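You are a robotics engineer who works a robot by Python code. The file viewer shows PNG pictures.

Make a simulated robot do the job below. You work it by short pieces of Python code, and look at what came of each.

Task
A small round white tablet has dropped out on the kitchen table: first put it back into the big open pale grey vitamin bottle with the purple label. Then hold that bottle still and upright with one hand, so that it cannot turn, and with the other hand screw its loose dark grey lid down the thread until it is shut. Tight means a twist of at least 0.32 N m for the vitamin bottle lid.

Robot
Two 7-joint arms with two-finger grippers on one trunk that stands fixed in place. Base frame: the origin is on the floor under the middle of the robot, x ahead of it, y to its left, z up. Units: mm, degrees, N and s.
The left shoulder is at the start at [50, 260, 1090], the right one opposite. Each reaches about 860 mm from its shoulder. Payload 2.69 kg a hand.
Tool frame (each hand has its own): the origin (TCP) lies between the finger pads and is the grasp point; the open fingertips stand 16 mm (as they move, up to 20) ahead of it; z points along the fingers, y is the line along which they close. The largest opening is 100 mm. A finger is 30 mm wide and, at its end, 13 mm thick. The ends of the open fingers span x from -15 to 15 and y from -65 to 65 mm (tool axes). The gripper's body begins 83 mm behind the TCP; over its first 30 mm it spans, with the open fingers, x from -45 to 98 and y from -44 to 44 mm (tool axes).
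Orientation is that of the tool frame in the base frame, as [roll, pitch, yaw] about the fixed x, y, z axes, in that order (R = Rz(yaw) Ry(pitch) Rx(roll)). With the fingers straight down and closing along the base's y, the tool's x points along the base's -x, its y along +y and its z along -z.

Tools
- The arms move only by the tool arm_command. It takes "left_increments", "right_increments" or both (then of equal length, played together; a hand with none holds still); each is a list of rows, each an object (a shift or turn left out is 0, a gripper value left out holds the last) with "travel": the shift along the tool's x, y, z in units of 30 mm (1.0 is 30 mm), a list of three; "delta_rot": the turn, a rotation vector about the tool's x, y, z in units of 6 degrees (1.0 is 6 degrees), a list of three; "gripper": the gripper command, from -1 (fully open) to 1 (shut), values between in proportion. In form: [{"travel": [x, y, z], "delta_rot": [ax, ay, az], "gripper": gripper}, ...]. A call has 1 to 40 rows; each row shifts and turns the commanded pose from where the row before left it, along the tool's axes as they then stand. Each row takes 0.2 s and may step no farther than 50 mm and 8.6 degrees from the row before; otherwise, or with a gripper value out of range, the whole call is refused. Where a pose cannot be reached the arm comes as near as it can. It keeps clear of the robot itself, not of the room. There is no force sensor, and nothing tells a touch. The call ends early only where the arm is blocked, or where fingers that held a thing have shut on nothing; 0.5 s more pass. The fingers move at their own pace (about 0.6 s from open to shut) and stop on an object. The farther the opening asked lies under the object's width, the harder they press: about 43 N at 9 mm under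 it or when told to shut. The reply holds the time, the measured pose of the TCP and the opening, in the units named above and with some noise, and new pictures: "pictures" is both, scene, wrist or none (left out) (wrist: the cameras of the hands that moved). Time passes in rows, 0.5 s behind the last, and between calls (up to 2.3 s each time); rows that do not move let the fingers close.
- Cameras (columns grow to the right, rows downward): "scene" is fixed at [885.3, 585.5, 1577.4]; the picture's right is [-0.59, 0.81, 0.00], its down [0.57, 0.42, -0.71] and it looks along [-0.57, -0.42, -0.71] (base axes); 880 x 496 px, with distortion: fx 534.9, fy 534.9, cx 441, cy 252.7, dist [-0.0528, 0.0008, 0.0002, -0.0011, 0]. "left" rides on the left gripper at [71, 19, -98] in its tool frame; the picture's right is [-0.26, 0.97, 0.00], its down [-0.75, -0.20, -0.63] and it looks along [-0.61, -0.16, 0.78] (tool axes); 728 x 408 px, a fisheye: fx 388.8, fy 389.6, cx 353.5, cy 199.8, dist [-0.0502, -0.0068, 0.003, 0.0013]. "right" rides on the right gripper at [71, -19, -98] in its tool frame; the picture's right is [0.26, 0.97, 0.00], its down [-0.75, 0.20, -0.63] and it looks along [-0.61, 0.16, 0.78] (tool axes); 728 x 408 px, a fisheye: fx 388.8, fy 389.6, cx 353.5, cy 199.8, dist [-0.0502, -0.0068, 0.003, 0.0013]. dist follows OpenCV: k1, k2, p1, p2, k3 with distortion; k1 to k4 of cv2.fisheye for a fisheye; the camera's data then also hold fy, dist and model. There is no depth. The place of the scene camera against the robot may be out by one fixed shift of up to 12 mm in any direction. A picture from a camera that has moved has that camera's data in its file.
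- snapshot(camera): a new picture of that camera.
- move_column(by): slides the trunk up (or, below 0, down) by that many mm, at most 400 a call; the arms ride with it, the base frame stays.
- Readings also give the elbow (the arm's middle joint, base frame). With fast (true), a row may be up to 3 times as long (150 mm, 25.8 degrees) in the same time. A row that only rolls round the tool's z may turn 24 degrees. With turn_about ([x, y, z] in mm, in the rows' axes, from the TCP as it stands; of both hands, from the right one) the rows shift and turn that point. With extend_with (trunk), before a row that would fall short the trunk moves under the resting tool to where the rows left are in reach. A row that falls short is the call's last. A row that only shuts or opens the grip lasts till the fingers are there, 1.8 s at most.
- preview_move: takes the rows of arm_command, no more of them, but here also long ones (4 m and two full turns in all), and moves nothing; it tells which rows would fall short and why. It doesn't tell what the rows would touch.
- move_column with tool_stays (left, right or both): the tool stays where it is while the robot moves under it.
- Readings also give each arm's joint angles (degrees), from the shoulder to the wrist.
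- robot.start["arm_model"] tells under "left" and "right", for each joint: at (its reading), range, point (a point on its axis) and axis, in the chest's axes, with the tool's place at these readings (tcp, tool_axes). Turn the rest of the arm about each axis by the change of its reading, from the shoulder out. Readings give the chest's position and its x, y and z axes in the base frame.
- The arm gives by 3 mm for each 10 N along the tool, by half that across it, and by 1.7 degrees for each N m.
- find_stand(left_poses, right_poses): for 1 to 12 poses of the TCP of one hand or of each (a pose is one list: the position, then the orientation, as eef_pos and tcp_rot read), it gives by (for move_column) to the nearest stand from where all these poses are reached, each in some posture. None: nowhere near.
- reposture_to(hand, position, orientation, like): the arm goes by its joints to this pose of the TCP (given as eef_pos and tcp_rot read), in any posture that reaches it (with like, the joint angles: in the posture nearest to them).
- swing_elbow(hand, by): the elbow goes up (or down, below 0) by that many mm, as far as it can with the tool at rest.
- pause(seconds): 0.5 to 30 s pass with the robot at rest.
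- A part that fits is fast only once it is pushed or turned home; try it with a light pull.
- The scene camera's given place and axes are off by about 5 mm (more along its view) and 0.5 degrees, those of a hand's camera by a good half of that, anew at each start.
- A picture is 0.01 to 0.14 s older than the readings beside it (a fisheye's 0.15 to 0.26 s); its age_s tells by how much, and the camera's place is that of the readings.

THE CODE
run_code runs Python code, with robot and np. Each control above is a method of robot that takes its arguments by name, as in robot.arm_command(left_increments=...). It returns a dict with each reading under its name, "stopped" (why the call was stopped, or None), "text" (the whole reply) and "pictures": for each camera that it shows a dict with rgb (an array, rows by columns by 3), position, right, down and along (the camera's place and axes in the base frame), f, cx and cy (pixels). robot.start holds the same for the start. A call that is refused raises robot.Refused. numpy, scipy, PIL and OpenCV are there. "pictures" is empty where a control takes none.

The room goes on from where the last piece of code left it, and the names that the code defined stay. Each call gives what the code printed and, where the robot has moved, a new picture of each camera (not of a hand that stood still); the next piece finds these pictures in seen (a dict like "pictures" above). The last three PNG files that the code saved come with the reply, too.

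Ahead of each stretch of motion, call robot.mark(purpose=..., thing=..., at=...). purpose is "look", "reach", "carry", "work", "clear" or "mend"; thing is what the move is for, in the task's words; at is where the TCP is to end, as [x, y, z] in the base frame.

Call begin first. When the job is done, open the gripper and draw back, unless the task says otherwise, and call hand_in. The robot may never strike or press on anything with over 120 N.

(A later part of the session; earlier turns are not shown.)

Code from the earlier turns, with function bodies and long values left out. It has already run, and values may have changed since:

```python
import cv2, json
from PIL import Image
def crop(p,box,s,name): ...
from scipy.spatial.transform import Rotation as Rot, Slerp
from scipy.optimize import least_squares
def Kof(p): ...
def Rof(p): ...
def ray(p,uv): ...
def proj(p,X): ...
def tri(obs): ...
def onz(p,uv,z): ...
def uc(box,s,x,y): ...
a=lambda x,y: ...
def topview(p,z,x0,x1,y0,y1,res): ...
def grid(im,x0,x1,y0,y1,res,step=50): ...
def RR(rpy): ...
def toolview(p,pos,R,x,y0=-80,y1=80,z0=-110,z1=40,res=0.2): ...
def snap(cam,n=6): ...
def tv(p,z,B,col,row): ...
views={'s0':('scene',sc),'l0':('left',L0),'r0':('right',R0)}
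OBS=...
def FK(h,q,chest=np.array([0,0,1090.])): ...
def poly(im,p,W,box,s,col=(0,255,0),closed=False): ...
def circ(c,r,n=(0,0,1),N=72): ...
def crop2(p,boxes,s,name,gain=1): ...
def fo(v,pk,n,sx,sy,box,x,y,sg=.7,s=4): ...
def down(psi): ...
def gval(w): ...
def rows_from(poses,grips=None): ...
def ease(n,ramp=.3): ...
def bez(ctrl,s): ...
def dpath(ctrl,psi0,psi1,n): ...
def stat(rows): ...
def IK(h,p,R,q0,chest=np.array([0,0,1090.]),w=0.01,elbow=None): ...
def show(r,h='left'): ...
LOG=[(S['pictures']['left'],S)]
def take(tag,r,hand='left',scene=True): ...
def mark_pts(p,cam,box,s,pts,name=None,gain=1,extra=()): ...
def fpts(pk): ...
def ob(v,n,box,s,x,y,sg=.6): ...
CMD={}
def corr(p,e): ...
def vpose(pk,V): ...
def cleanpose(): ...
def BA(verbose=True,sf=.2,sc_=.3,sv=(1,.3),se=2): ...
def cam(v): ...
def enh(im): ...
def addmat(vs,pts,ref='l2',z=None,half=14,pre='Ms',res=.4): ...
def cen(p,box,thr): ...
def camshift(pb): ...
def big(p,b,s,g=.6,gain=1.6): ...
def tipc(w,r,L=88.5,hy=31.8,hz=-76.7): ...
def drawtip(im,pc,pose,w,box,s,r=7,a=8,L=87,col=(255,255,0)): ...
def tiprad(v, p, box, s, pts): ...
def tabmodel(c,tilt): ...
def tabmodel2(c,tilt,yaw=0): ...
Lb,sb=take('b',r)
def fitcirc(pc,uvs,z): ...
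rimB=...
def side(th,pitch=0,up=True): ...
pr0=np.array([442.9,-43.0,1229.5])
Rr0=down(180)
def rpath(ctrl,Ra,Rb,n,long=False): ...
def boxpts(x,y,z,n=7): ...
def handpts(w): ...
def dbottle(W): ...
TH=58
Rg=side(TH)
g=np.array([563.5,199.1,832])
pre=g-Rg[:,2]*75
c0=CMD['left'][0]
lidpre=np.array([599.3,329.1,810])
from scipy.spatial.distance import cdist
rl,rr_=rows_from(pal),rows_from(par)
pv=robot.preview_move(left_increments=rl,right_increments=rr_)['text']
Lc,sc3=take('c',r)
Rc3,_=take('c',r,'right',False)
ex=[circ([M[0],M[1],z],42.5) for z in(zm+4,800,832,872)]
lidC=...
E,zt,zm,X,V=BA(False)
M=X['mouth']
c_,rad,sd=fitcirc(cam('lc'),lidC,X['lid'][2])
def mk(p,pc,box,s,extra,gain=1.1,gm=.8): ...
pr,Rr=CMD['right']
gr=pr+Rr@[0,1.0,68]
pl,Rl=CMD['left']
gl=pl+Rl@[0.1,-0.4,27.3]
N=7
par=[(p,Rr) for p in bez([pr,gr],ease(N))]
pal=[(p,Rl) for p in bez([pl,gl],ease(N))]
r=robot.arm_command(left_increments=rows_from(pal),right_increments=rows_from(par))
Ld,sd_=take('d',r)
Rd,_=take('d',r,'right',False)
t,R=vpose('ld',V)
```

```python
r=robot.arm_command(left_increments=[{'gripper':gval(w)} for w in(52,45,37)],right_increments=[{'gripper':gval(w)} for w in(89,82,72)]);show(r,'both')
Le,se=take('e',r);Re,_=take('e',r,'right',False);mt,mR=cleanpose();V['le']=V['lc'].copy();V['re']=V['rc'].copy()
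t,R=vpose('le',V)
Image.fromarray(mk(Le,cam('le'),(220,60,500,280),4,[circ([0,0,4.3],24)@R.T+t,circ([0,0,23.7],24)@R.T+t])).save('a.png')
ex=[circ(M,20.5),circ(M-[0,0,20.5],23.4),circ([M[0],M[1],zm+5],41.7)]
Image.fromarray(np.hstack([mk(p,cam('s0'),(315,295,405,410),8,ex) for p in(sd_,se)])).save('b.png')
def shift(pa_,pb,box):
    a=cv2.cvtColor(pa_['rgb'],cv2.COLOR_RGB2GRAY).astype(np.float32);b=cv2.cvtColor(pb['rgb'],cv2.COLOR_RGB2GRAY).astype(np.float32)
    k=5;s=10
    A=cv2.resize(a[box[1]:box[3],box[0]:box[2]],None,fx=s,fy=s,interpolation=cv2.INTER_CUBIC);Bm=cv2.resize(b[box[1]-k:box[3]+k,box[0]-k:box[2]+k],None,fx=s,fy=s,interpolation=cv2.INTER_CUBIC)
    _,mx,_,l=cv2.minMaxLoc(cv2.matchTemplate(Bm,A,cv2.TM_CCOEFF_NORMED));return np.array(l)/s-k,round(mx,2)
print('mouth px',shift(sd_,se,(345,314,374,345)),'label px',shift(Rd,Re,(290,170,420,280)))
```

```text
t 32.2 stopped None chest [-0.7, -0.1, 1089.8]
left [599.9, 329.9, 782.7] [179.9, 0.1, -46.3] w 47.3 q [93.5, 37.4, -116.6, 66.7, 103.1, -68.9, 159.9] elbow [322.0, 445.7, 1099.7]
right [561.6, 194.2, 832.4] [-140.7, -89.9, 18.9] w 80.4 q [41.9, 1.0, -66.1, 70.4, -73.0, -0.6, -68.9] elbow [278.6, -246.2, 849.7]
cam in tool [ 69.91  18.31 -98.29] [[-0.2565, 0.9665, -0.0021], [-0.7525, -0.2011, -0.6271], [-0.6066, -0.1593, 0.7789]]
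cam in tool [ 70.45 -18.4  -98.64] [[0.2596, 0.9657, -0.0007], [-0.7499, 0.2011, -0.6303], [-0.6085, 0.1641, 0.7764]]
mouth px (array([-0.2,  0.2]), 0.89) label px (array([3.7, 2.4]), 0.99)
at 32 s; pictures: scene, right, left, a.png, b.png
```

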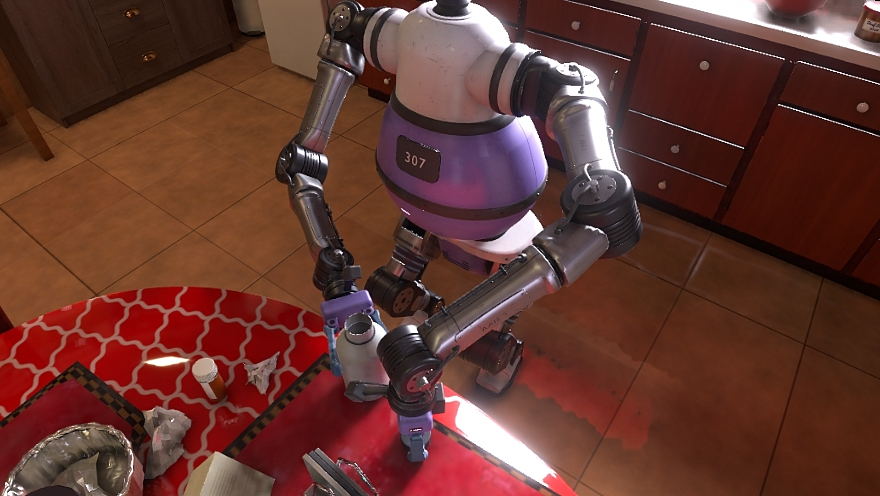

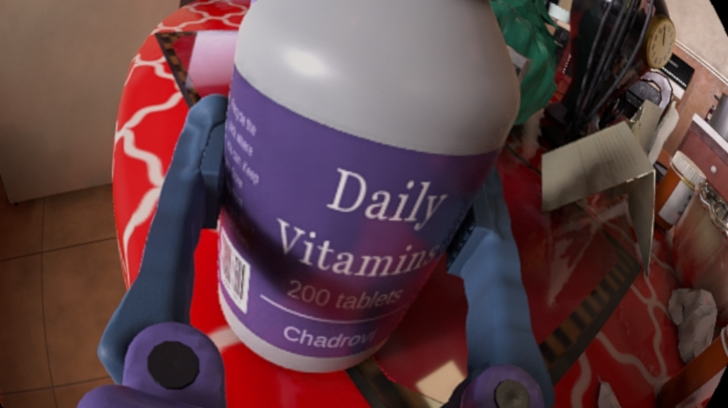

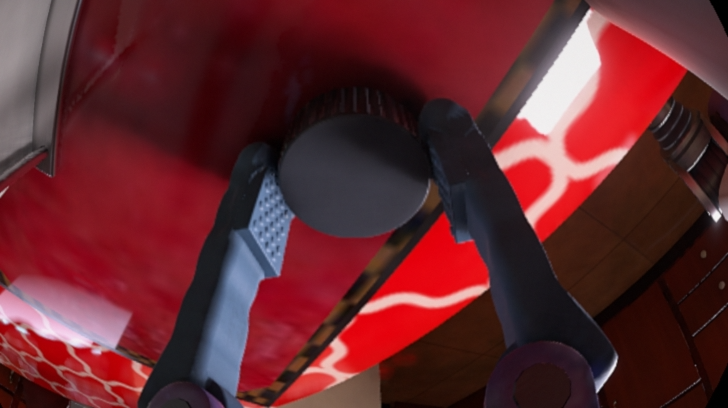

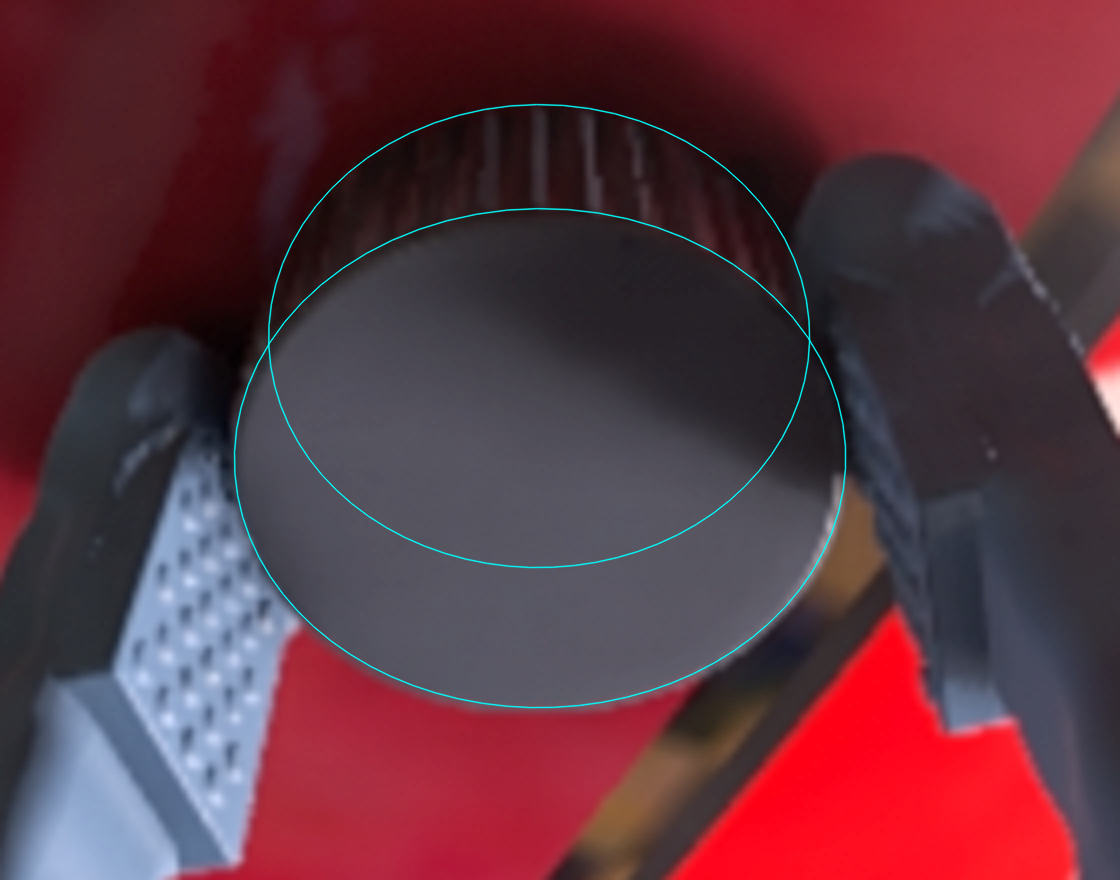

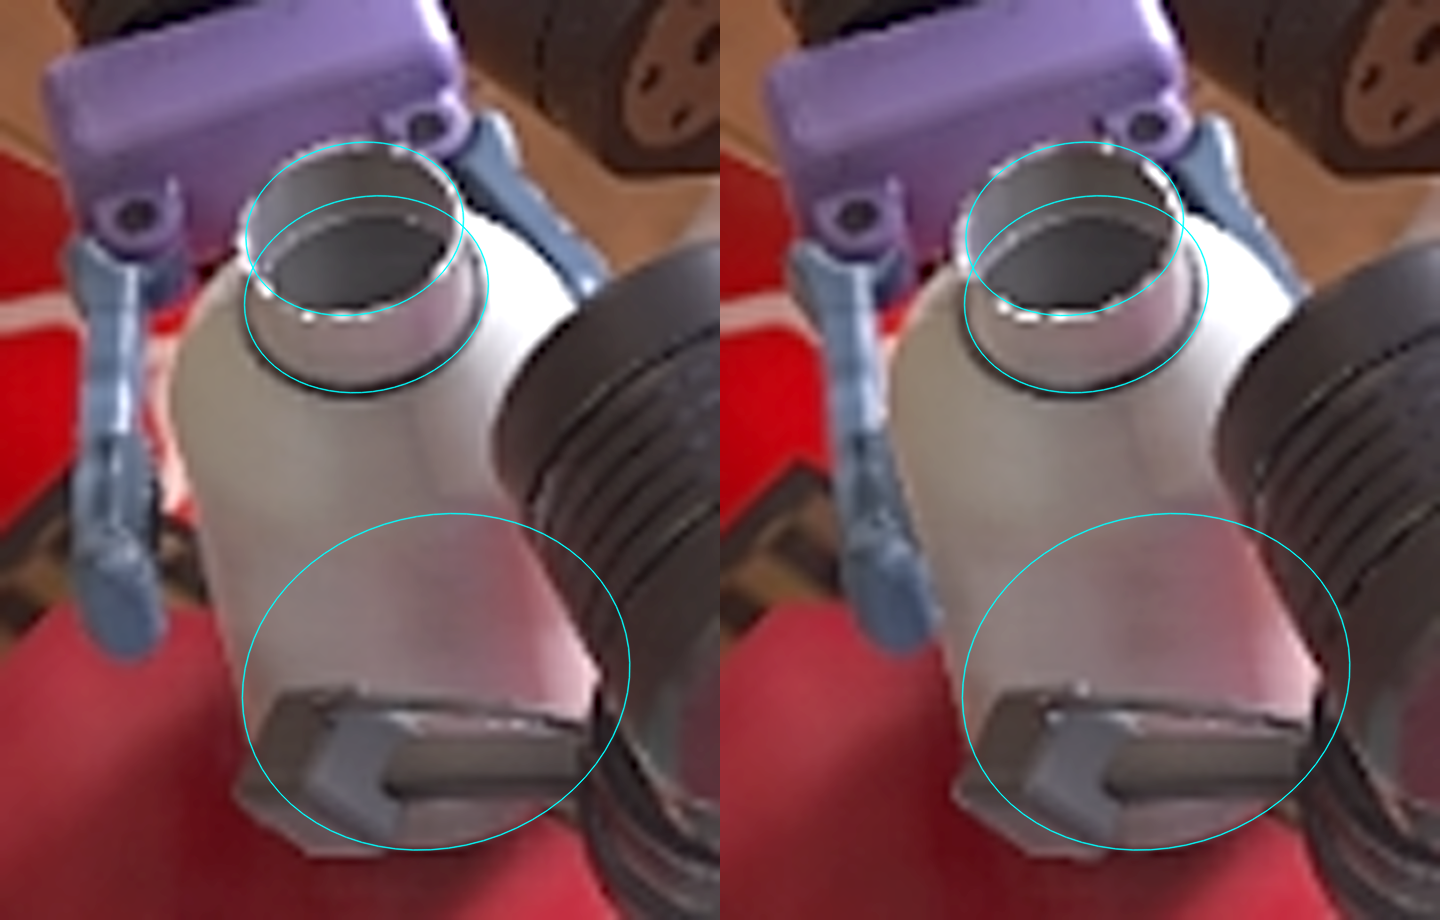

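```python
t,R=vpose('lb',V);mb,_,_=fitcirc(cam('lb'),rimB,M[2]);print('mouth in tool at b',R.T@(mb-t),'base offset',mb-t)
end=np.r_[np.array([563.69,198.95])+(mb-t)[:2]+[.4,-.1],955.]
c0=CMD['left'][0];N=14;s_=ease(N)
P_=bez([c0,c0+[0,5,150],[599,325,1010],end+[0,10,55],end],s_)
psi=314+(298-314)*np.clip((s_-.3)/.6,0,1)
pal=[(p,down(a)) for p,a in zip(P_,psi)]
hp=np.vstack([handpts(48),circ([0,0,23.7],24,N=24)])
dd=[round(dbottle(hp@R.T+p)) for p,R in pal];print(end,dd)
print('hand-hand',min(cdist(hp@a[1].T+a[0],handpts(82)@CMD['right'][1].T+CMD['right'][0]).min() for a in pal))
rl=rows_from(pal);pv=robot.preview_move(left_increments=rl)['text'];print(stat(rl),pv)
assert 'every row' in pv and min(dd[:-2])>12
robot.mark(purpose='carry',thing='dark grey lid',at=[end[0],end[1],935])
r=robot.arm_command(left_increments=rl);show(r,'both');CMD['left']=pal[-1];PSI=298
Lf,sf=take('f',r);Rf=snap('right');mt,mR=cleanpose();V['lf']=V['lb'].copy()
t,R=vpose('lf',V);print(t,R[:,2]*57.3)
dz=t[2]-M[2]
Image.fromarray(mk(Lf,cam('lf'),(230,20,490,260),4,[circ([0,0,z],rr)@R.T+t for z,rr in((4.3,24),(23.7,24),(dz+21.2,23.5))])).save('a.png')
Image.fromarray(mk(sf,cam('s0'),(315,280,405,370),10,ex[:2]+[circ([0,0,z],24)@R.T+t for z in(4.3,23.7)])).save('b.png')
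print('label px',shift(Re,Rf,(290,170,420,280)))
```

```text
mouth in tool at b [-0.43  0.77 27.58] base offset [ -0.93   0.24 -27.58]
[563.16 199.09 955.  ] [28, 28, 31, 43, 50, 48, 47, 54, 47, 42, 41, 36, 23, 11, 6]
hand-hand 46.25977032264705
(14, np.float64(28.7), np.float64(2.4)) every row is in reach
t 35.4 stopped None chest [0.0, 0.4, 1092.0]
left [563.7, 199.6, 956.1] [179.9, -0.2, -61.9] w 47.3 q [110.4, 31.4, -110.2, 81.0, 108.7, -83.8, 163.6] elbow [325.9, 415.2, 1184.3]
right [561.7, 194.2, 832.4] [-160.9, -89.9, 39.1] w 80.4 q [41.3, 0.8, -65.3, 70.3, -73.4, -0.1, -69.3] elbow [274.5, -247.8, 846.6]
cam in tool [ 69.48  19.29 -96.72] [[-0.2581, 0.9661, 0.0005], [-0.7505, -0.2002, -0.6298], [-0.6084, -0.1629, 0.7768]]
[563.93 200.52 954.72] [  0.1    0.03 -57.3 ]
label px (array([0., 0.]), 1.0)
at 35 s; pictures: scene, right, left, a.png, b.png
```

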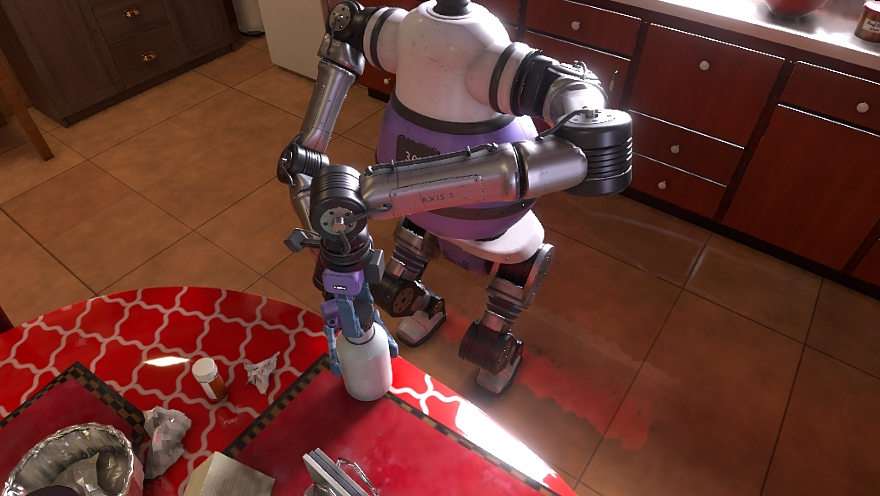

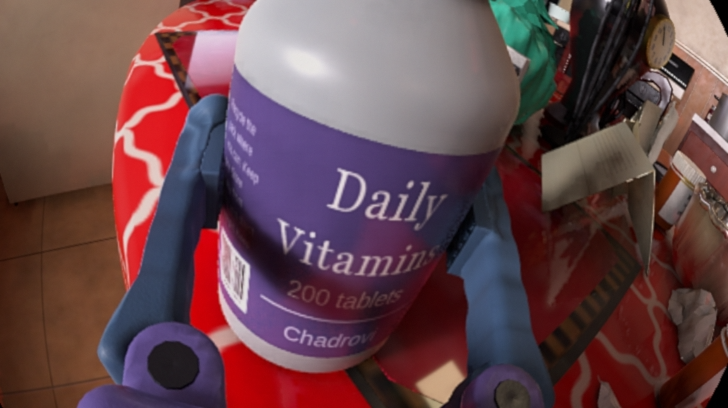

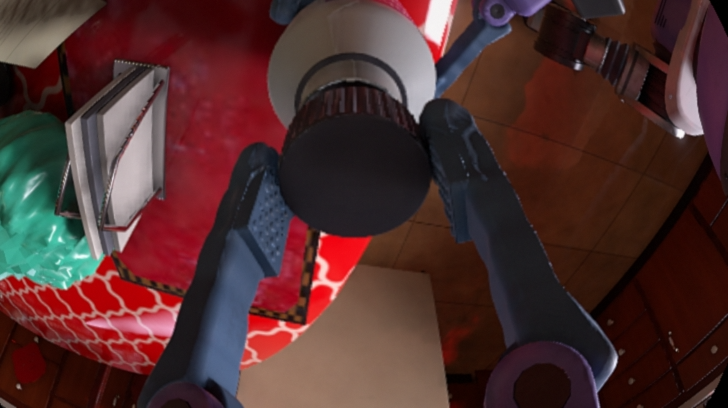

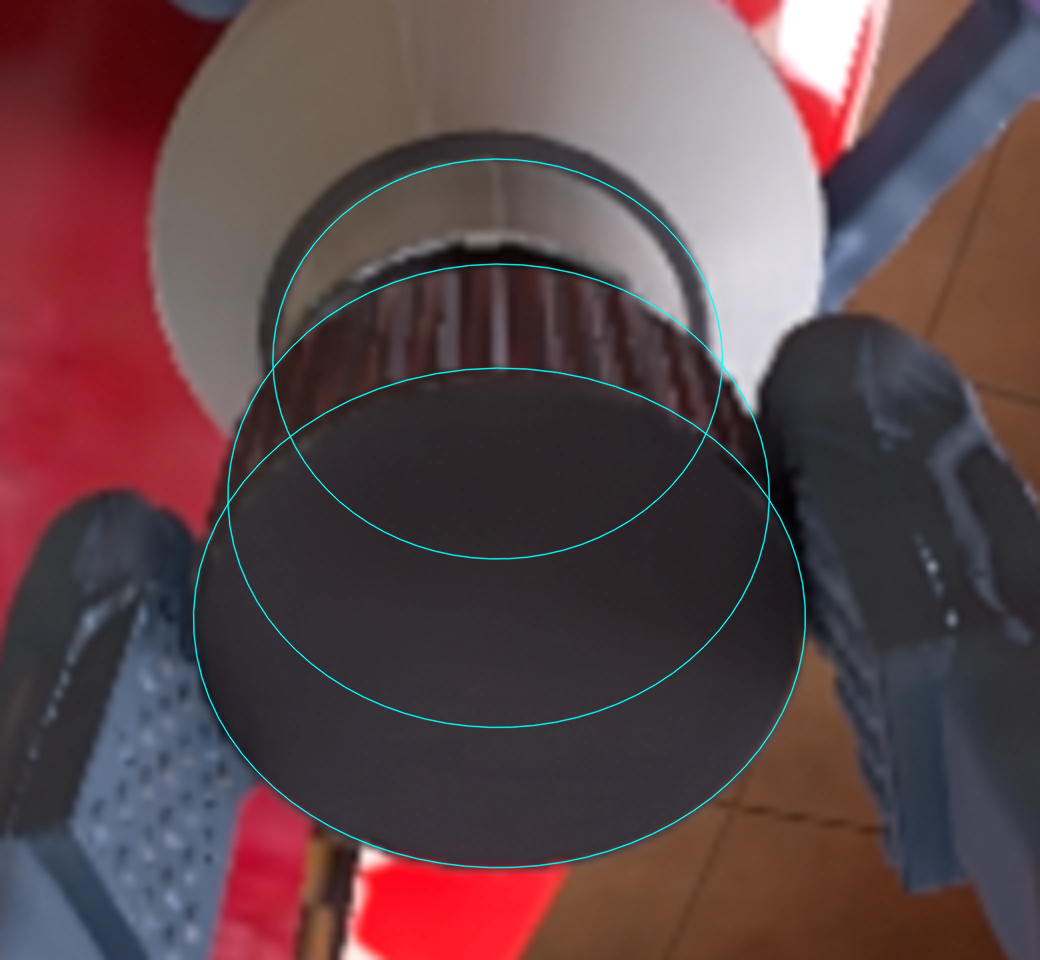

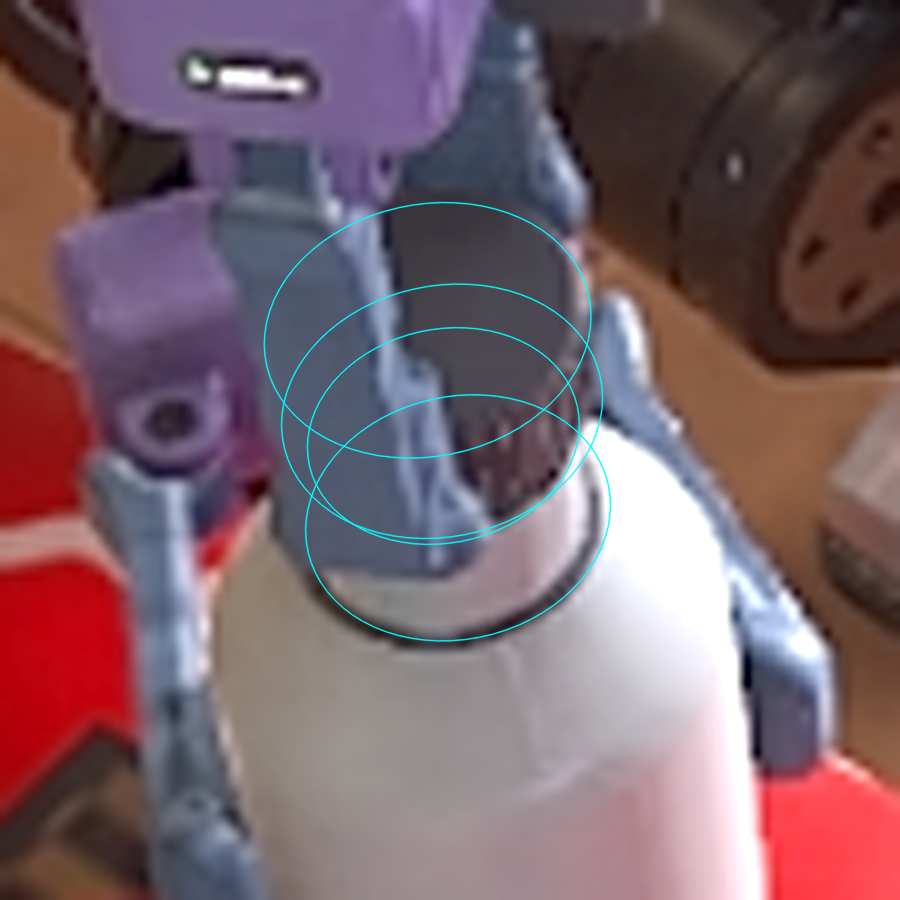

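```python
from scipy.ndimage import map_coordinates, gaussian_filter1d
def edgepts(p,pc,c,rad,angs,sign,Rm=np.eye(3),span=3,ch=None):
    g=p['rgb'].astype(float).mean(2) if ch is None else p['rgb'][...,ch].astype(float);out=[]
    for a in np.radians(angs):
        u=Rm@np.array([np.cos(a),np.sin(a),0]);rr=np.linspace(rad-span,rad+span,121)
        uv=proj(pc,c+np.outer(rr,u));pr=map_coordinates(g,uv.T[::-1],order=3)
        d=sign*gaussian_filter1d(pr,3,order=1);i=d.argmax()
        if 3<i<117: out.append(uv[i])
    return np.array(out)
def toolcam(v='lf'):
    t,R=vpose(v,V);q=dict(cam(v));q['position']=R.T@(q['position']-t)
    for k in('right','down','along'):q[k]=R.T@q[k]
    return q
TC=toolcam();print(TC['position'])
def ringfit(p,c0,rad,fixr=None,fixz=None,angs=np.arange(-75,106,4),sign=1,span=1.5):
    x=np.r_[c0,rad]
    for it in range(3):
        uv=edgepts(p,TC,x[:3],x[3],angs,sign,span=span)
        def f(x): return np.r_[np.linalg.norm(onz(TC,uv,x[2])[:,:2]-x[:2],axis=1)-x[3]]
        def full(y): return np.r_[y,fixr] if fixr else np.r_[y[:2],fixz,y[2]]
        s=least_squares(lambda y:f(full(y)),x[:3] if fixr else x[[0,1,3]],loss='soft_l1',f_scale=.1);x=full(s.x)
    return x,round(float(np.median(np.abs(s.fun))),3)
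xb,e=ringfit(Lb,[-.4,.5,48.8],23.5,fixz=48.8);print('ring b',xb,e)
print('ring f',ringfit(Lf,[3,-.5,52.8],23.5,fixr=xb[3]))
for z in(52.8,54.5,56): print(ringfit(Lf,[3-(z-52.8)*.5,-.5,z],23.5,fixz=z))
def track(vnew,vold,names,s=21):
    a=cv2.cvtColor(views[vold][1]['rgb'],cv2.COLOR_RGB2GRAY);b=cv2.cvtColor(views[vnew][1]['rgb'],cv2.COLOR_RGB2GRAY)
    for o in [o for o in OBS if o[0]==vold and (o[1] in names)]:
        W=X[o[1]];ca,cb=cam(vold),cam(vnew);dist=np.linalg.norm(W-ca['position'])
        k=np.arange(-14,14.01,.25);U=np.array(np.meshgrid(k,k)).reshape(2,-1).T+o[2]
        Wp=onz(ca,U,W[2]);U2=proj(cb,Wp)
        A=map_coordinates(a.astype(np.float32),U.T[::-1],order=1).reshape(len(k),-1);Bm=map_coordinates(b.astype(np.float32),U2.T[::-1],order=1).reshape(len(k),-1)
        _,mx,_,l=cv2.minMaxLoc(cv2.matchTemplate(Bm,A[28:-28,28:-28],cv2.TM_CCOEFF_NORMED));d=(np.array(l)-28)*.25
        print(o[1],round(mx,2),d,end='; ')
        if mx>.85 and np.abs(d).max()<7: OBS.append((vnew,o[1],proj(cb,onz(ca,o[2]+d,W[2])),o[3]))
    print()
track('lf','lb',['nb3','nb1','nb2','nap2','nap1','wire','M3','M2','J15','Ms672_288','Ms680_256'])
E0,V0,X0_=E,V,X
E,zt,zm,X,V=BA(False);M=X['mouth'];print(M,V['lb'],V['lf'])
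for v in('lb','lf'):
    t,R=vpose(v,V);print(v,t,R[:,2]*57.3,'old mouth in tool',R.T@(M-t))
print('ring px scene',shift(sb,sf,(360,334,380,350)),shift(se,sf,(358,337,374,350)))
Image.fromarray(np.hstack([big(p,(335,295,390,355),12,.8,1.1) for p in(sb,se,sf)])).save('a.png')
```

```text
[ 69.34  18.17 -93.32]
ring b [-0.14  0.39 48.8  23.76] 0.109
ring f (array([ 2.18, -0.88, 55.64, 23.76]), 0.088)
(array([ 3.46, -0.51, 52.8 , 23.31]), 0.079)
(array([ 2.69, -0.73, 54.5 , 23.58]), 0.084)
(array([ 2.02, -0.92, 56.  , 23.82]), 0.087)
nb3 0.9 [ 1.5 -0.5]; nb1 0.94 [ 0.25 -0.25]; nb2 0.87 [ 1.25 -1.75]; nap2 0.99 [ 1.25 -2.25]; nap1 0.99 [ 0.75 -1.75]; wire 0.94 [2. 5.]; M3 1.0 [ 0.75 -1.5 ]; M2 1.0 [-0.5  -1.25]; J15 1.0 [-0.5 -1.5]; Ms672_288 0.98 [-0.25 -1.25]; Ms680_256 0.78 [ 0. -1.]; 
cost 88.0 242 zt 756.4 1.2 zm 759.2 1.3 tab [670.8  217.37 763.57]
[563.39 199.12 923.04] [-0.95 -0.74  0.01 -0.17 -0.01 -0.13  0.    0.    0.  ] [ 0.21 -0.18 -1.33 -0.27 -0.12 -0.18  0.    0.    0.  ]
lb [564.3  198.95 950.57] [ -0.14   0.25 -57.3 ] old mouth in tool [-0.36  0.76 27.53]
lf [562.97 200.22 956.05] [  0.17   0.13 -57.3 ] old mouth in tool [ 1.18  0.27 33.01]
ring px scene (array([-0.4,  0.1]), 0.96) (array([0., 0.]), 0.95)
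at 35 s; pictures: a.png
```

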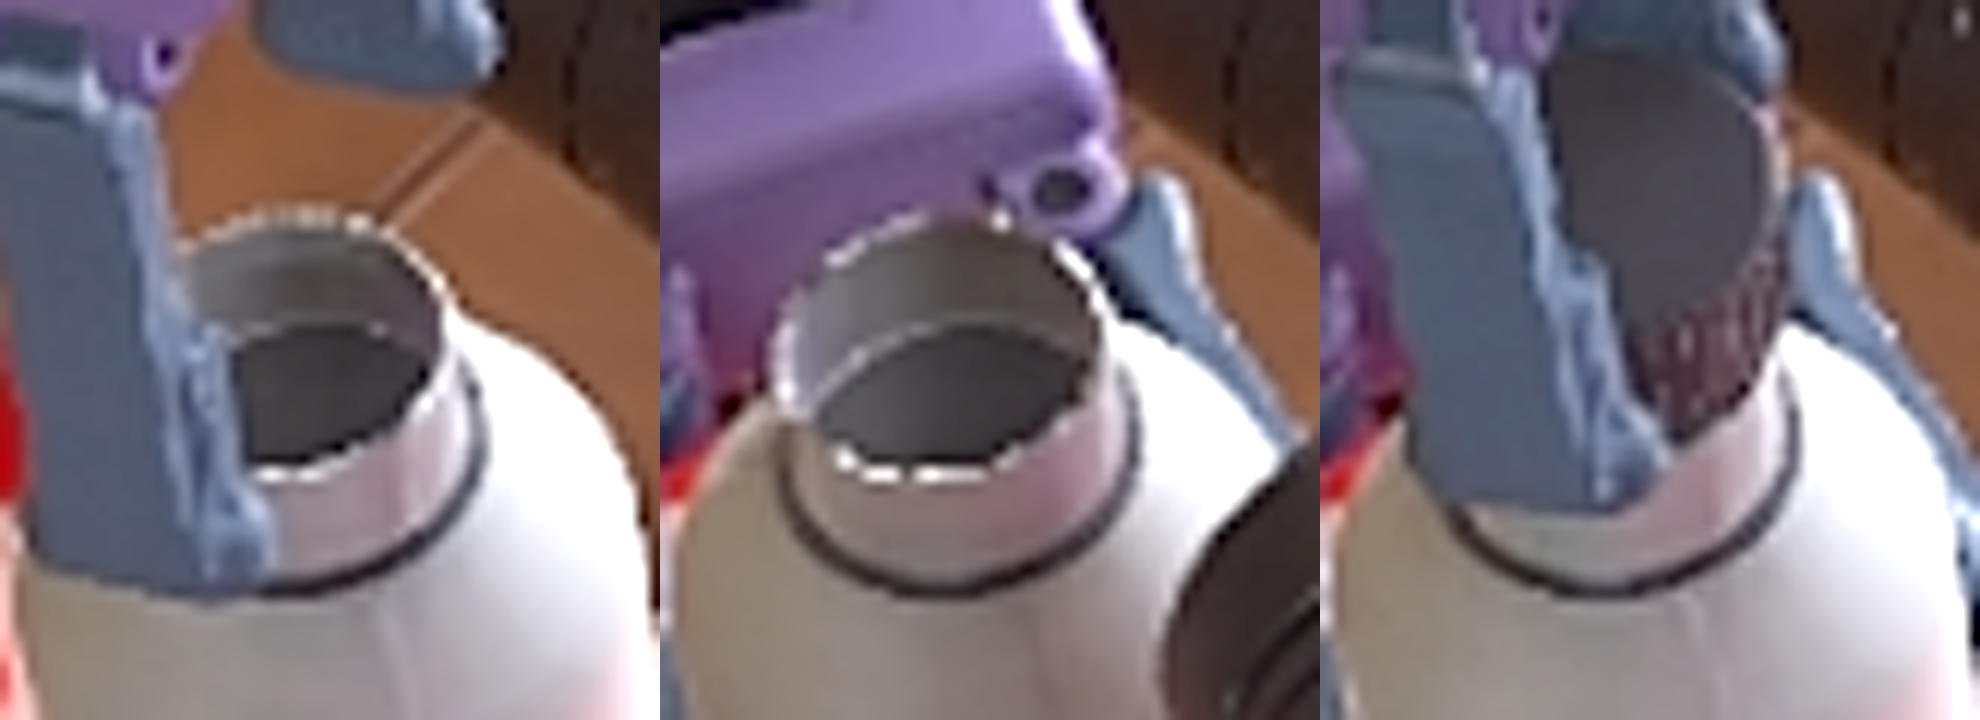

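```python
c0,Rl=CMD['left'];lat=Rl@[1.9,-.4,0]
pal=[(p,Rl) for p in bez([c0,c0+lat+[0,0,-2],c0+lat+[0,0,-6],c0+lat+[0,0,-18.5]],ease(6))]
r=robot.arm_command(left_increments=rows_from(pal));show(r,'both');CMD['left']=pal[-1];print('cmd',CMD['left'][0])
Lg,sg=take('g',r);Rg_=snap('right')
def ringfit2(p,z,c=(0,0),angs=np.arange(-50,81,3)):
    return ringfit(p,[c[0],c[1],z],xb[3],fixr=xb[3],angs=angs,span=2)
print(ringfit2(Lg,37))
Image.fromarray(mk(Lg,TC,(260,30,450,250),5,[circ([0,0,z],rr) for z,rr in((4.3,24),(23.7,24),(36.8,23.76))])).save('a.png')
Image.fromarray(np.hstack([big(p,(335,295,390,355),12,.8,1.1) for p in(sf,sg)])).save('b.png')
print('label px',shift(Re,Rg_,(290,170,420,280)))
```

```text
t 37.0 stopped None chest [0.2, 0.6, 1091.8]
left [564.4, 197.9, 936.0] [179.9, -0.2, -61.9] w 47.3 q [108.6, 31.0, -110.5, 81.1, 107.5, -82.2, 164.1] elbow [328.7, 418.6, 1178.5]
right [561.6, 194.1, 832.4] [-150.8, -89.9, 29.0] w 80.4 q [41.4, 0.8, -65.4, 70.4, -73.4, -0.1, -69.3] elbow [274.0, -246.1, 848.9]
cmd [564.4 197.6 936.5]
cam in tool [ 69.41  20.5  -99.22] [[-0.2579, 0.9662, 0.0025], [-0.7511, -0.1988, -0.6296], [-0.6078, -0.1642, 0.7769]]
(array([-1.29, -0.37, 41.36, 23.76]), 0.067)
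label px (array([0., 0.]), 1.0)
at 37 s; pictures: scene, right, left, a.png, b.png
```

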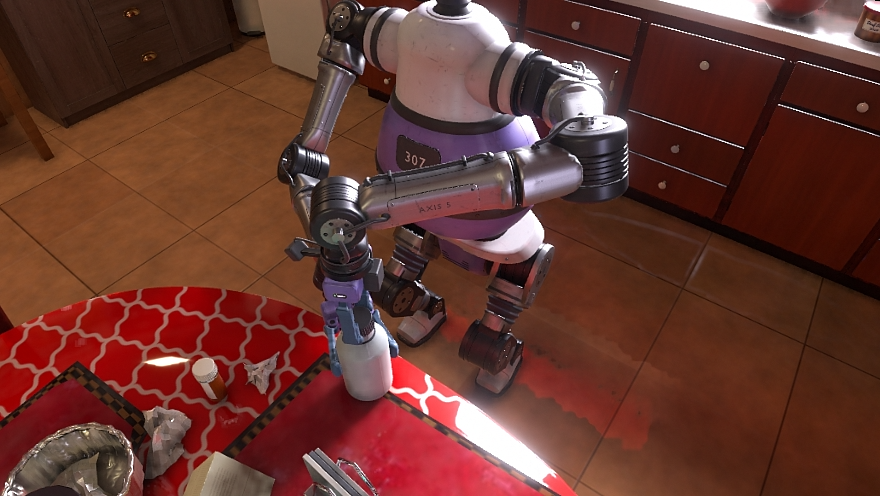

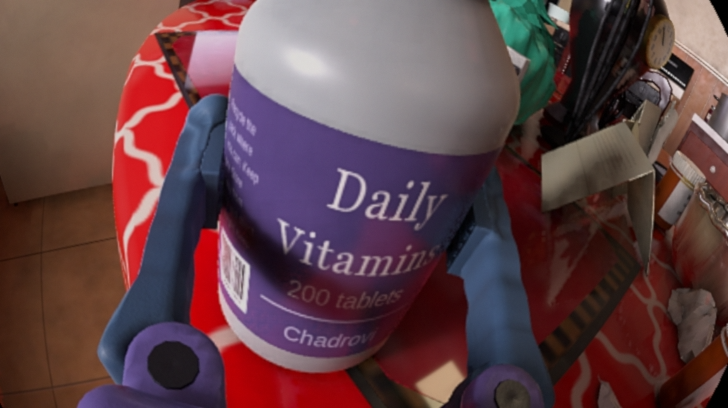

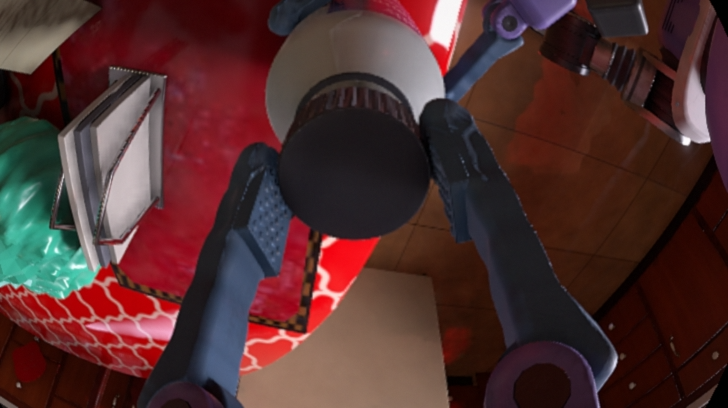

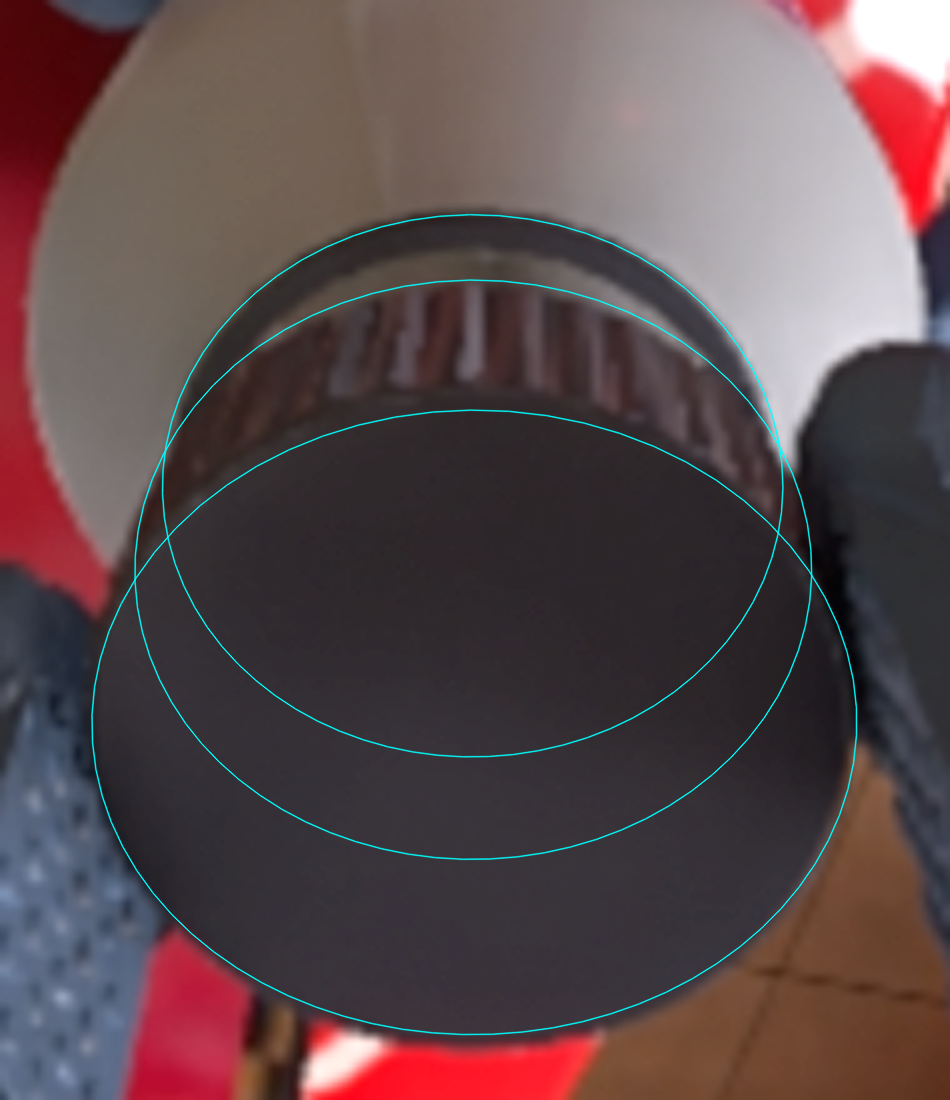

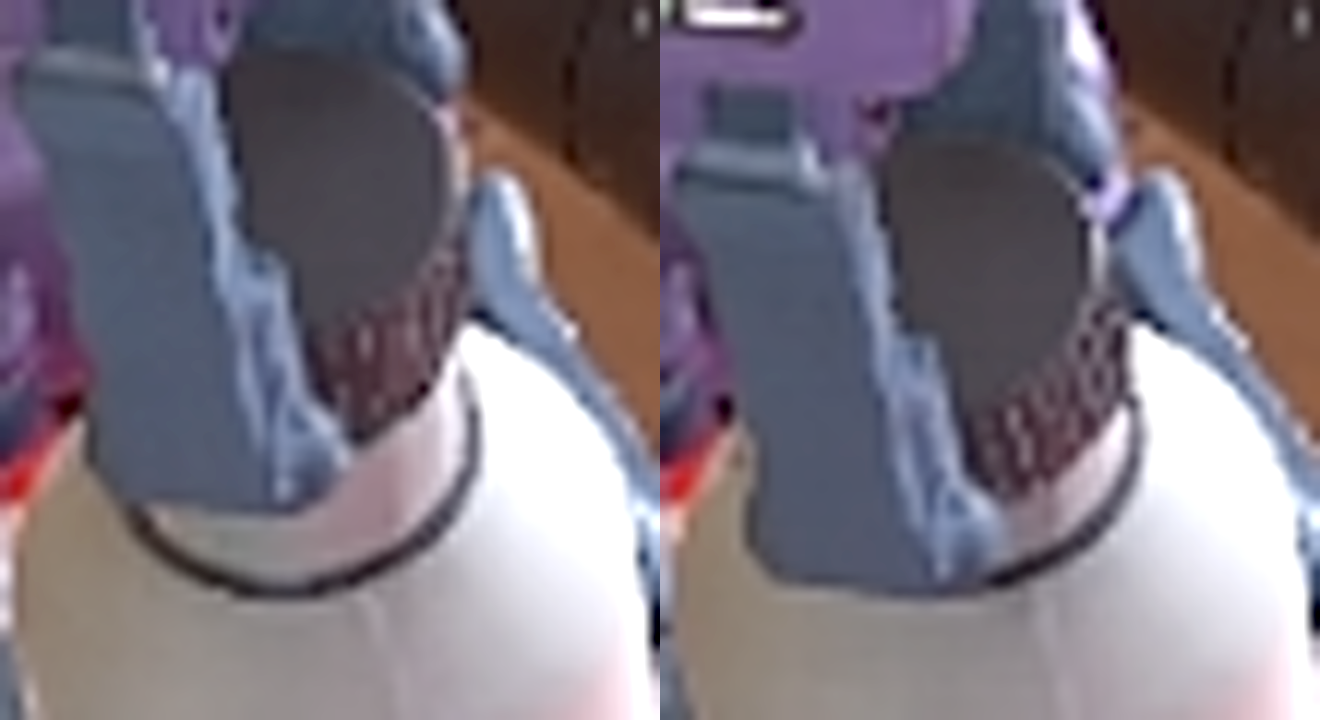

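```python
mt,mR=cleanpose();V['lg']=V['lf'].copy()
track('lg','lf',['nb3','nb1','nb2','nap2','nap1','M3','M2','J15','Ms672_288'])
E,zt,zm,X,V=BA(False);M=X['mouth']
for v in('lf','lg'):
    t,R=vpose(v,V);print(v,t,R[:,2]*57.3,'old mouth in tool',R.T@(M-t))
print('FK',FK('left',r['left_joint angles'],np.array(r['chest position']))[0],FK('left',LOG[-2][1]['left_joint angles'],np.array(LOG[-2][1]['chest position']))[0])
def lidedges(p):
    o=[]
    for z,angs in((5,np.arange(165,226,5)),(23.2,np.arange(-5,36,4))):
        uv=edgepts(p,TC,np.array([0,0,z]),24,angs,1,span=2,ch=0);W=onz(TC,uv,z);o.append(np.median(np.linalg.norm(W[:,:2],axis=1)))
    return np.round(o,2)
print('far top / near bottom edge',lidedges(Le),lidedges(Lf),lidedges(Lg))
for z in(36,37,38,39): print(ringfit(Lg,[0,0,z],23.76,fixz=z,angs=np.arange(-50,81,3),span=2))
Image.fromarray(np.hstack([big(p,(270,60,440,245),4,.6,1.3) for p in(Le,Lf,Lg)])).save('a.png')
```

```text
nb3 0.97 [ 5.  -2.5]; nb1 0.92 [ 4.75 -2.5 ]; nb2 0.96 [ 4.25 -3.  ]; nap2 0.99 [ 6.   -3.25]; nap1 1.0 [ 5.75 -3.25]; M3 1.0 [ 2.5  -3.75]; M2 1.0 [ 1.5  -2.75]; J15 1.0 [ 2.  -2.5]; Ms672_288 0.99 [ 4.5  -2.25]; 
cost 99.4 260 zt 756.1 1.2 zm 759.0 1.3 tab [670.71 217.41 763.35]
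lf [562.96 200.29 955.62] [  0.11   0.09 -57.3 ] old mouth in tool [ 1.19  0.26 32.74]
lg [564.07 197.58 940.47] [  0.74   0.4  -57.29] old mouth in tool [-1.74  0.13 17.59]
FK [564.39 198.39 936.62] [562.92 201.31 954.91]
far top / near bottom edge [24.9 24.1] [24.97 25.77] [25.77 23.87]
(array([ 1.53,  0.37, 36.  , 22.81]), 0.062)
(array([ 1.02,  0.23, 37.  , 22.98]), 0.064)
(array([ 0.48,  0.09, 38.  , 23.17]), 0.066)
(array([-0.04, -0.05, 39.  , 23.34]), 0.066)
at 37 s; pictures: none, as the robot has not moved
```

```python
Lg2=snap('left');print('picture change since',shift(Lg,Lg2,(70,70,170,250)),Lg2['position'],Lg['position'])
def planar_matches(pa_,ca,pb,cb,seeds):
    a=cv2.cvtColor(pa_['rgb'],cv2.COLOR_RGB2GRAY).astype(np.float32);b=cv2.cvtColor(pb['rgb'],cv2.COLOR_RGB2GRAY).astype(np.float32)
    k=np.arange(-20,20.01,.25);G=np.array(np.meshgrid(k,k)).reshape(2,-1).T;out=[]
    for uv,z in seeds:
        U=G+uv;U2=proj(cb,onz(ca,U,z))
        A=map_coordinates(a,U.T[::-1],order=1).reshape(len(k),-1);Bm=map_coordinates(b,U2.T[::-1],order=1).reshape(len(k),-1)
        _,mx,_,l=cv2.minMaxLoc(cv2.matchTemplate(Bm,A[36:-36,36:-36],cv2.TM_CCOEFF_NORMED));d=(np.array(l)-36)*.25
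        if mx>.85: out.append((onz(ca,np.array(uv,float),z),proj(cb,onz(ca,uv+d,z)),d))
    return out
seeds=[(np.array(u,float),zt) for u in[(150,292),(125,300),(165,320),(255,340),(285,340),(335,285),(345,255),(35,105),(300,312),(120,265),(112,350),(160,72),(160,192),(182,125),(100,315),(265,355)]]+[(np.array(u,float),0) for u in[(520,112),(612,148),(585,240),(665,175),(640,240),(560,300)]]
mm=planar_matches(Lf,cam('lf'),Lg2,cam('lg'),seeds)
print([(m[0].round(0).tolist(),m[2].tolist()) for m in mm])
s=least_squares(lambda e:(proj(corr(cam('lg'),e),np.array([m[0] for m in mm]))-np.array([m[1] for m in mm])).ravel(),np.zeros(6),loss='soft_l1',f_scale=.3)
def cam2tool(pc):
    R=Rof(pc)@Rof(TC).T;return pc['position']-R@TC['position'],R
for pc in(cam('lf'),corr(cam('lg'),s.x)):
    t,R=cam2tool(pc);print(t,Rot.from_matrix(R).as_euler('xyz',degrees=True))
print(np.median(np.abs(s.fun)))
# scene camera: shift of the gripper's lamp and wrist cap between f and g
sg2=snap('scene')
def shift2(pa_,pb,box,k=14):
    a=pa_['rgb'].astype(np.float32);b=pb['rgb'].astype(np.float32);s=10
    A=cv2.resize(a[box[1]:box[3],box[0]:box[2]],None,fx=s,fy=s,interpolation=cv2.INTER_CUBIC);Bm=cv2.resize(b[box[1]-k:box[3]+k,box[0]-k:box[2]+k],None,fx=s,fy=s,interpolation=cv2.INTER_CUBIC)
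    _,mx,_,l=cv2.minMaxLoc(cv2.matchTemplate(Bm,A,cv2.TM_CCOEFF_NORMED));return np.array(l)/s-k,round(mx,2)
tf,Rf_=vpose('lf',V);dl_=CMD['left'][0]-c0
for box,pt in(((328,278,356,298),[0,-44,-100]),((314,205,352,238),[0,-45,-205]),((340,305,360,330),[0,-40,-20])):
    W=tf+Rf_@pt;print(shift2(sf,sg2,box),'expected',proj(cam('s0'),W+dl_)-proj(cam('s0'),W))
```

```text
picture change since (array([0., 0.]), 1.0) [ 579.   127.4 1035.5] [ 579.   127.4 1035.5]
[([773.0, 596.0, 756.0], [-0.25, 0.25]), ([828.0, 640.0, 756.0], [-0.25, 0.25]), ([761.0, 668.0, 756.0], [-1.25, -0.5]), ([611.0, 668.0, 756.0], [-0.5, 0.0]), ([566.0, 652.0, 756.0], [-0.25, 0.0]), ([518.0, 497.0, 756.0], [-0.25, 0.0]), ([518.0, 442.0, 756.0], [0.0, 0.0]), ([896.0, 311.0, 756.0], [-0.25, 0.75]), ([552.0, 568.0, 756.0], [0.0, 0.0]), ([813.0, 548.0, 756.0], [0.0, 0.75]), ([928.0, 872.0, 756.0], [-0.25, 0.5]), ([721.0, 262.0, 756.0], [0.0, 0.5]), ([728.0, 399.0, 756.0], [-0.25, 0.5]), ([698.0, 313.0, 756.0], [0.0, 0.0]), ([906.0, 721.0, 756.0], [-0.25, -0.25]), ([594.0, 715.0, 756.0], [0.0, 0.25]), ([-506.0, 498.0, 0.0], [-2.25, -0.75]), ([-684.0, 956.0, 0.0], [-0.5, -0.25]), ([-931.0, 512.0, 0.0], [-0.75, -0.25]), ([-1084.0, 892.0, 0.0], [-0.5, -0.5]), ([-842.0, 1387.0, 0.0], [8.75, 9.0])]
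[562.99 200.26 955.8 ] [-179.78    0.09  -61.92]
[564.29 197.25 941.12] [-179.21    0.07  -61.76]
0.12339464254949917
(array([0. , 8.2]), 0.79) expected [0.42 9.44]
(array([-0.6, 10.7]), 0.84) expected [ 0.71 11.84]
(array([-0.1,  7.6]), 0.85) expected [0.25 8.06]
at 37 s; pictures: none, as the robot has not moved
```

```python
c0,Rl=CMD['left']
pal=[(p,Rl) for p in bez([c0,c0+[0,0,-4]],ease(3))]
r=robot.arm_command(left_increments=rows_from(pal));show(r,'both');CMD['left']=pal[-1];print('cmd',CMD['left'][0])
Lh,sh=take('h',r);Rh=snap('right');mt,mR=cleanpose();V['lh']=V['lg'].copy()
def truepose(p,guess,ref=('lf',),seeds=seeds):
    pc=guess
    for it in range(2):
        mm=planar_matches(Lf,cam('lf'),p,pc,seeds)
        s=least_squares(lambda e:(proj(corr(pc,e),np.array([m[0] for m in mm]))-np.array([m[1] for m in mm])).ravel(),np.zeros(6),loss='cauchy',f_scale=.5)
        pc=corr(pc,s.x)
    t,R=cam2tool(pc);print('true',t,Rot.from_matrix(R).as_euler('xyz',degrees=True),len(mm),np.median(np.abs(s.fun)).round(2));return pc
_=truepose(Lh,cam('lh'))
print('FK',FK('left',r['left_joint angles'],np.array(r['chest position']))[0],'edges',lidedges(Lh),'label',shift(Re,Rh,(290,170,420,280)))
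Image.fromarray(np.hstack([big(p,(270,60,440,245),5,.6,1.3) for p in(Lg,Lh)])).save('a.png')
Image.fromarray(np.hstack([big(p,(335,295,390,355),12,.8,1.1) for p in(sg,sh)])).save('b.png')
```

```text
t 37.7 stopped None chest [0.0, 0.5, 1092.0]
left [563.9, 198.6, 932.0] [179.9, -0.2, -61.9] w 47.3 q [108.2, 31.2, -110.6, 81.2, 107.2, -81.8, 164.1] elbow [329.6, 414.3, 1175.2]
right [561.5, 193.9, 832.5] [-153.0, -89.9, 31.2] w 80.4 q [41.3, 0.8, -65.3, 70.3, -73.4, -0.1, -69.3] elbow [274.0, -246.1, 848.9]
cmd [564.4 197.6 932.5]
cam in tool [ 70.12  19.18 -99.42] [[-0.2567, 0.9665, 0.0011], [-0.7499, -0.1984, -0.6311], [-0.6097, -0.1628, 0.7757]]
true [564.3  198.   932.43] [-179.76    0.09  -61.83] 19 0.07
FK [564.46 199.66 932.58] edges [25.77 22.88] label (array([0., 0.]), 1.0)
at 38 s; pictures: scene, left, a.png, b.png
```

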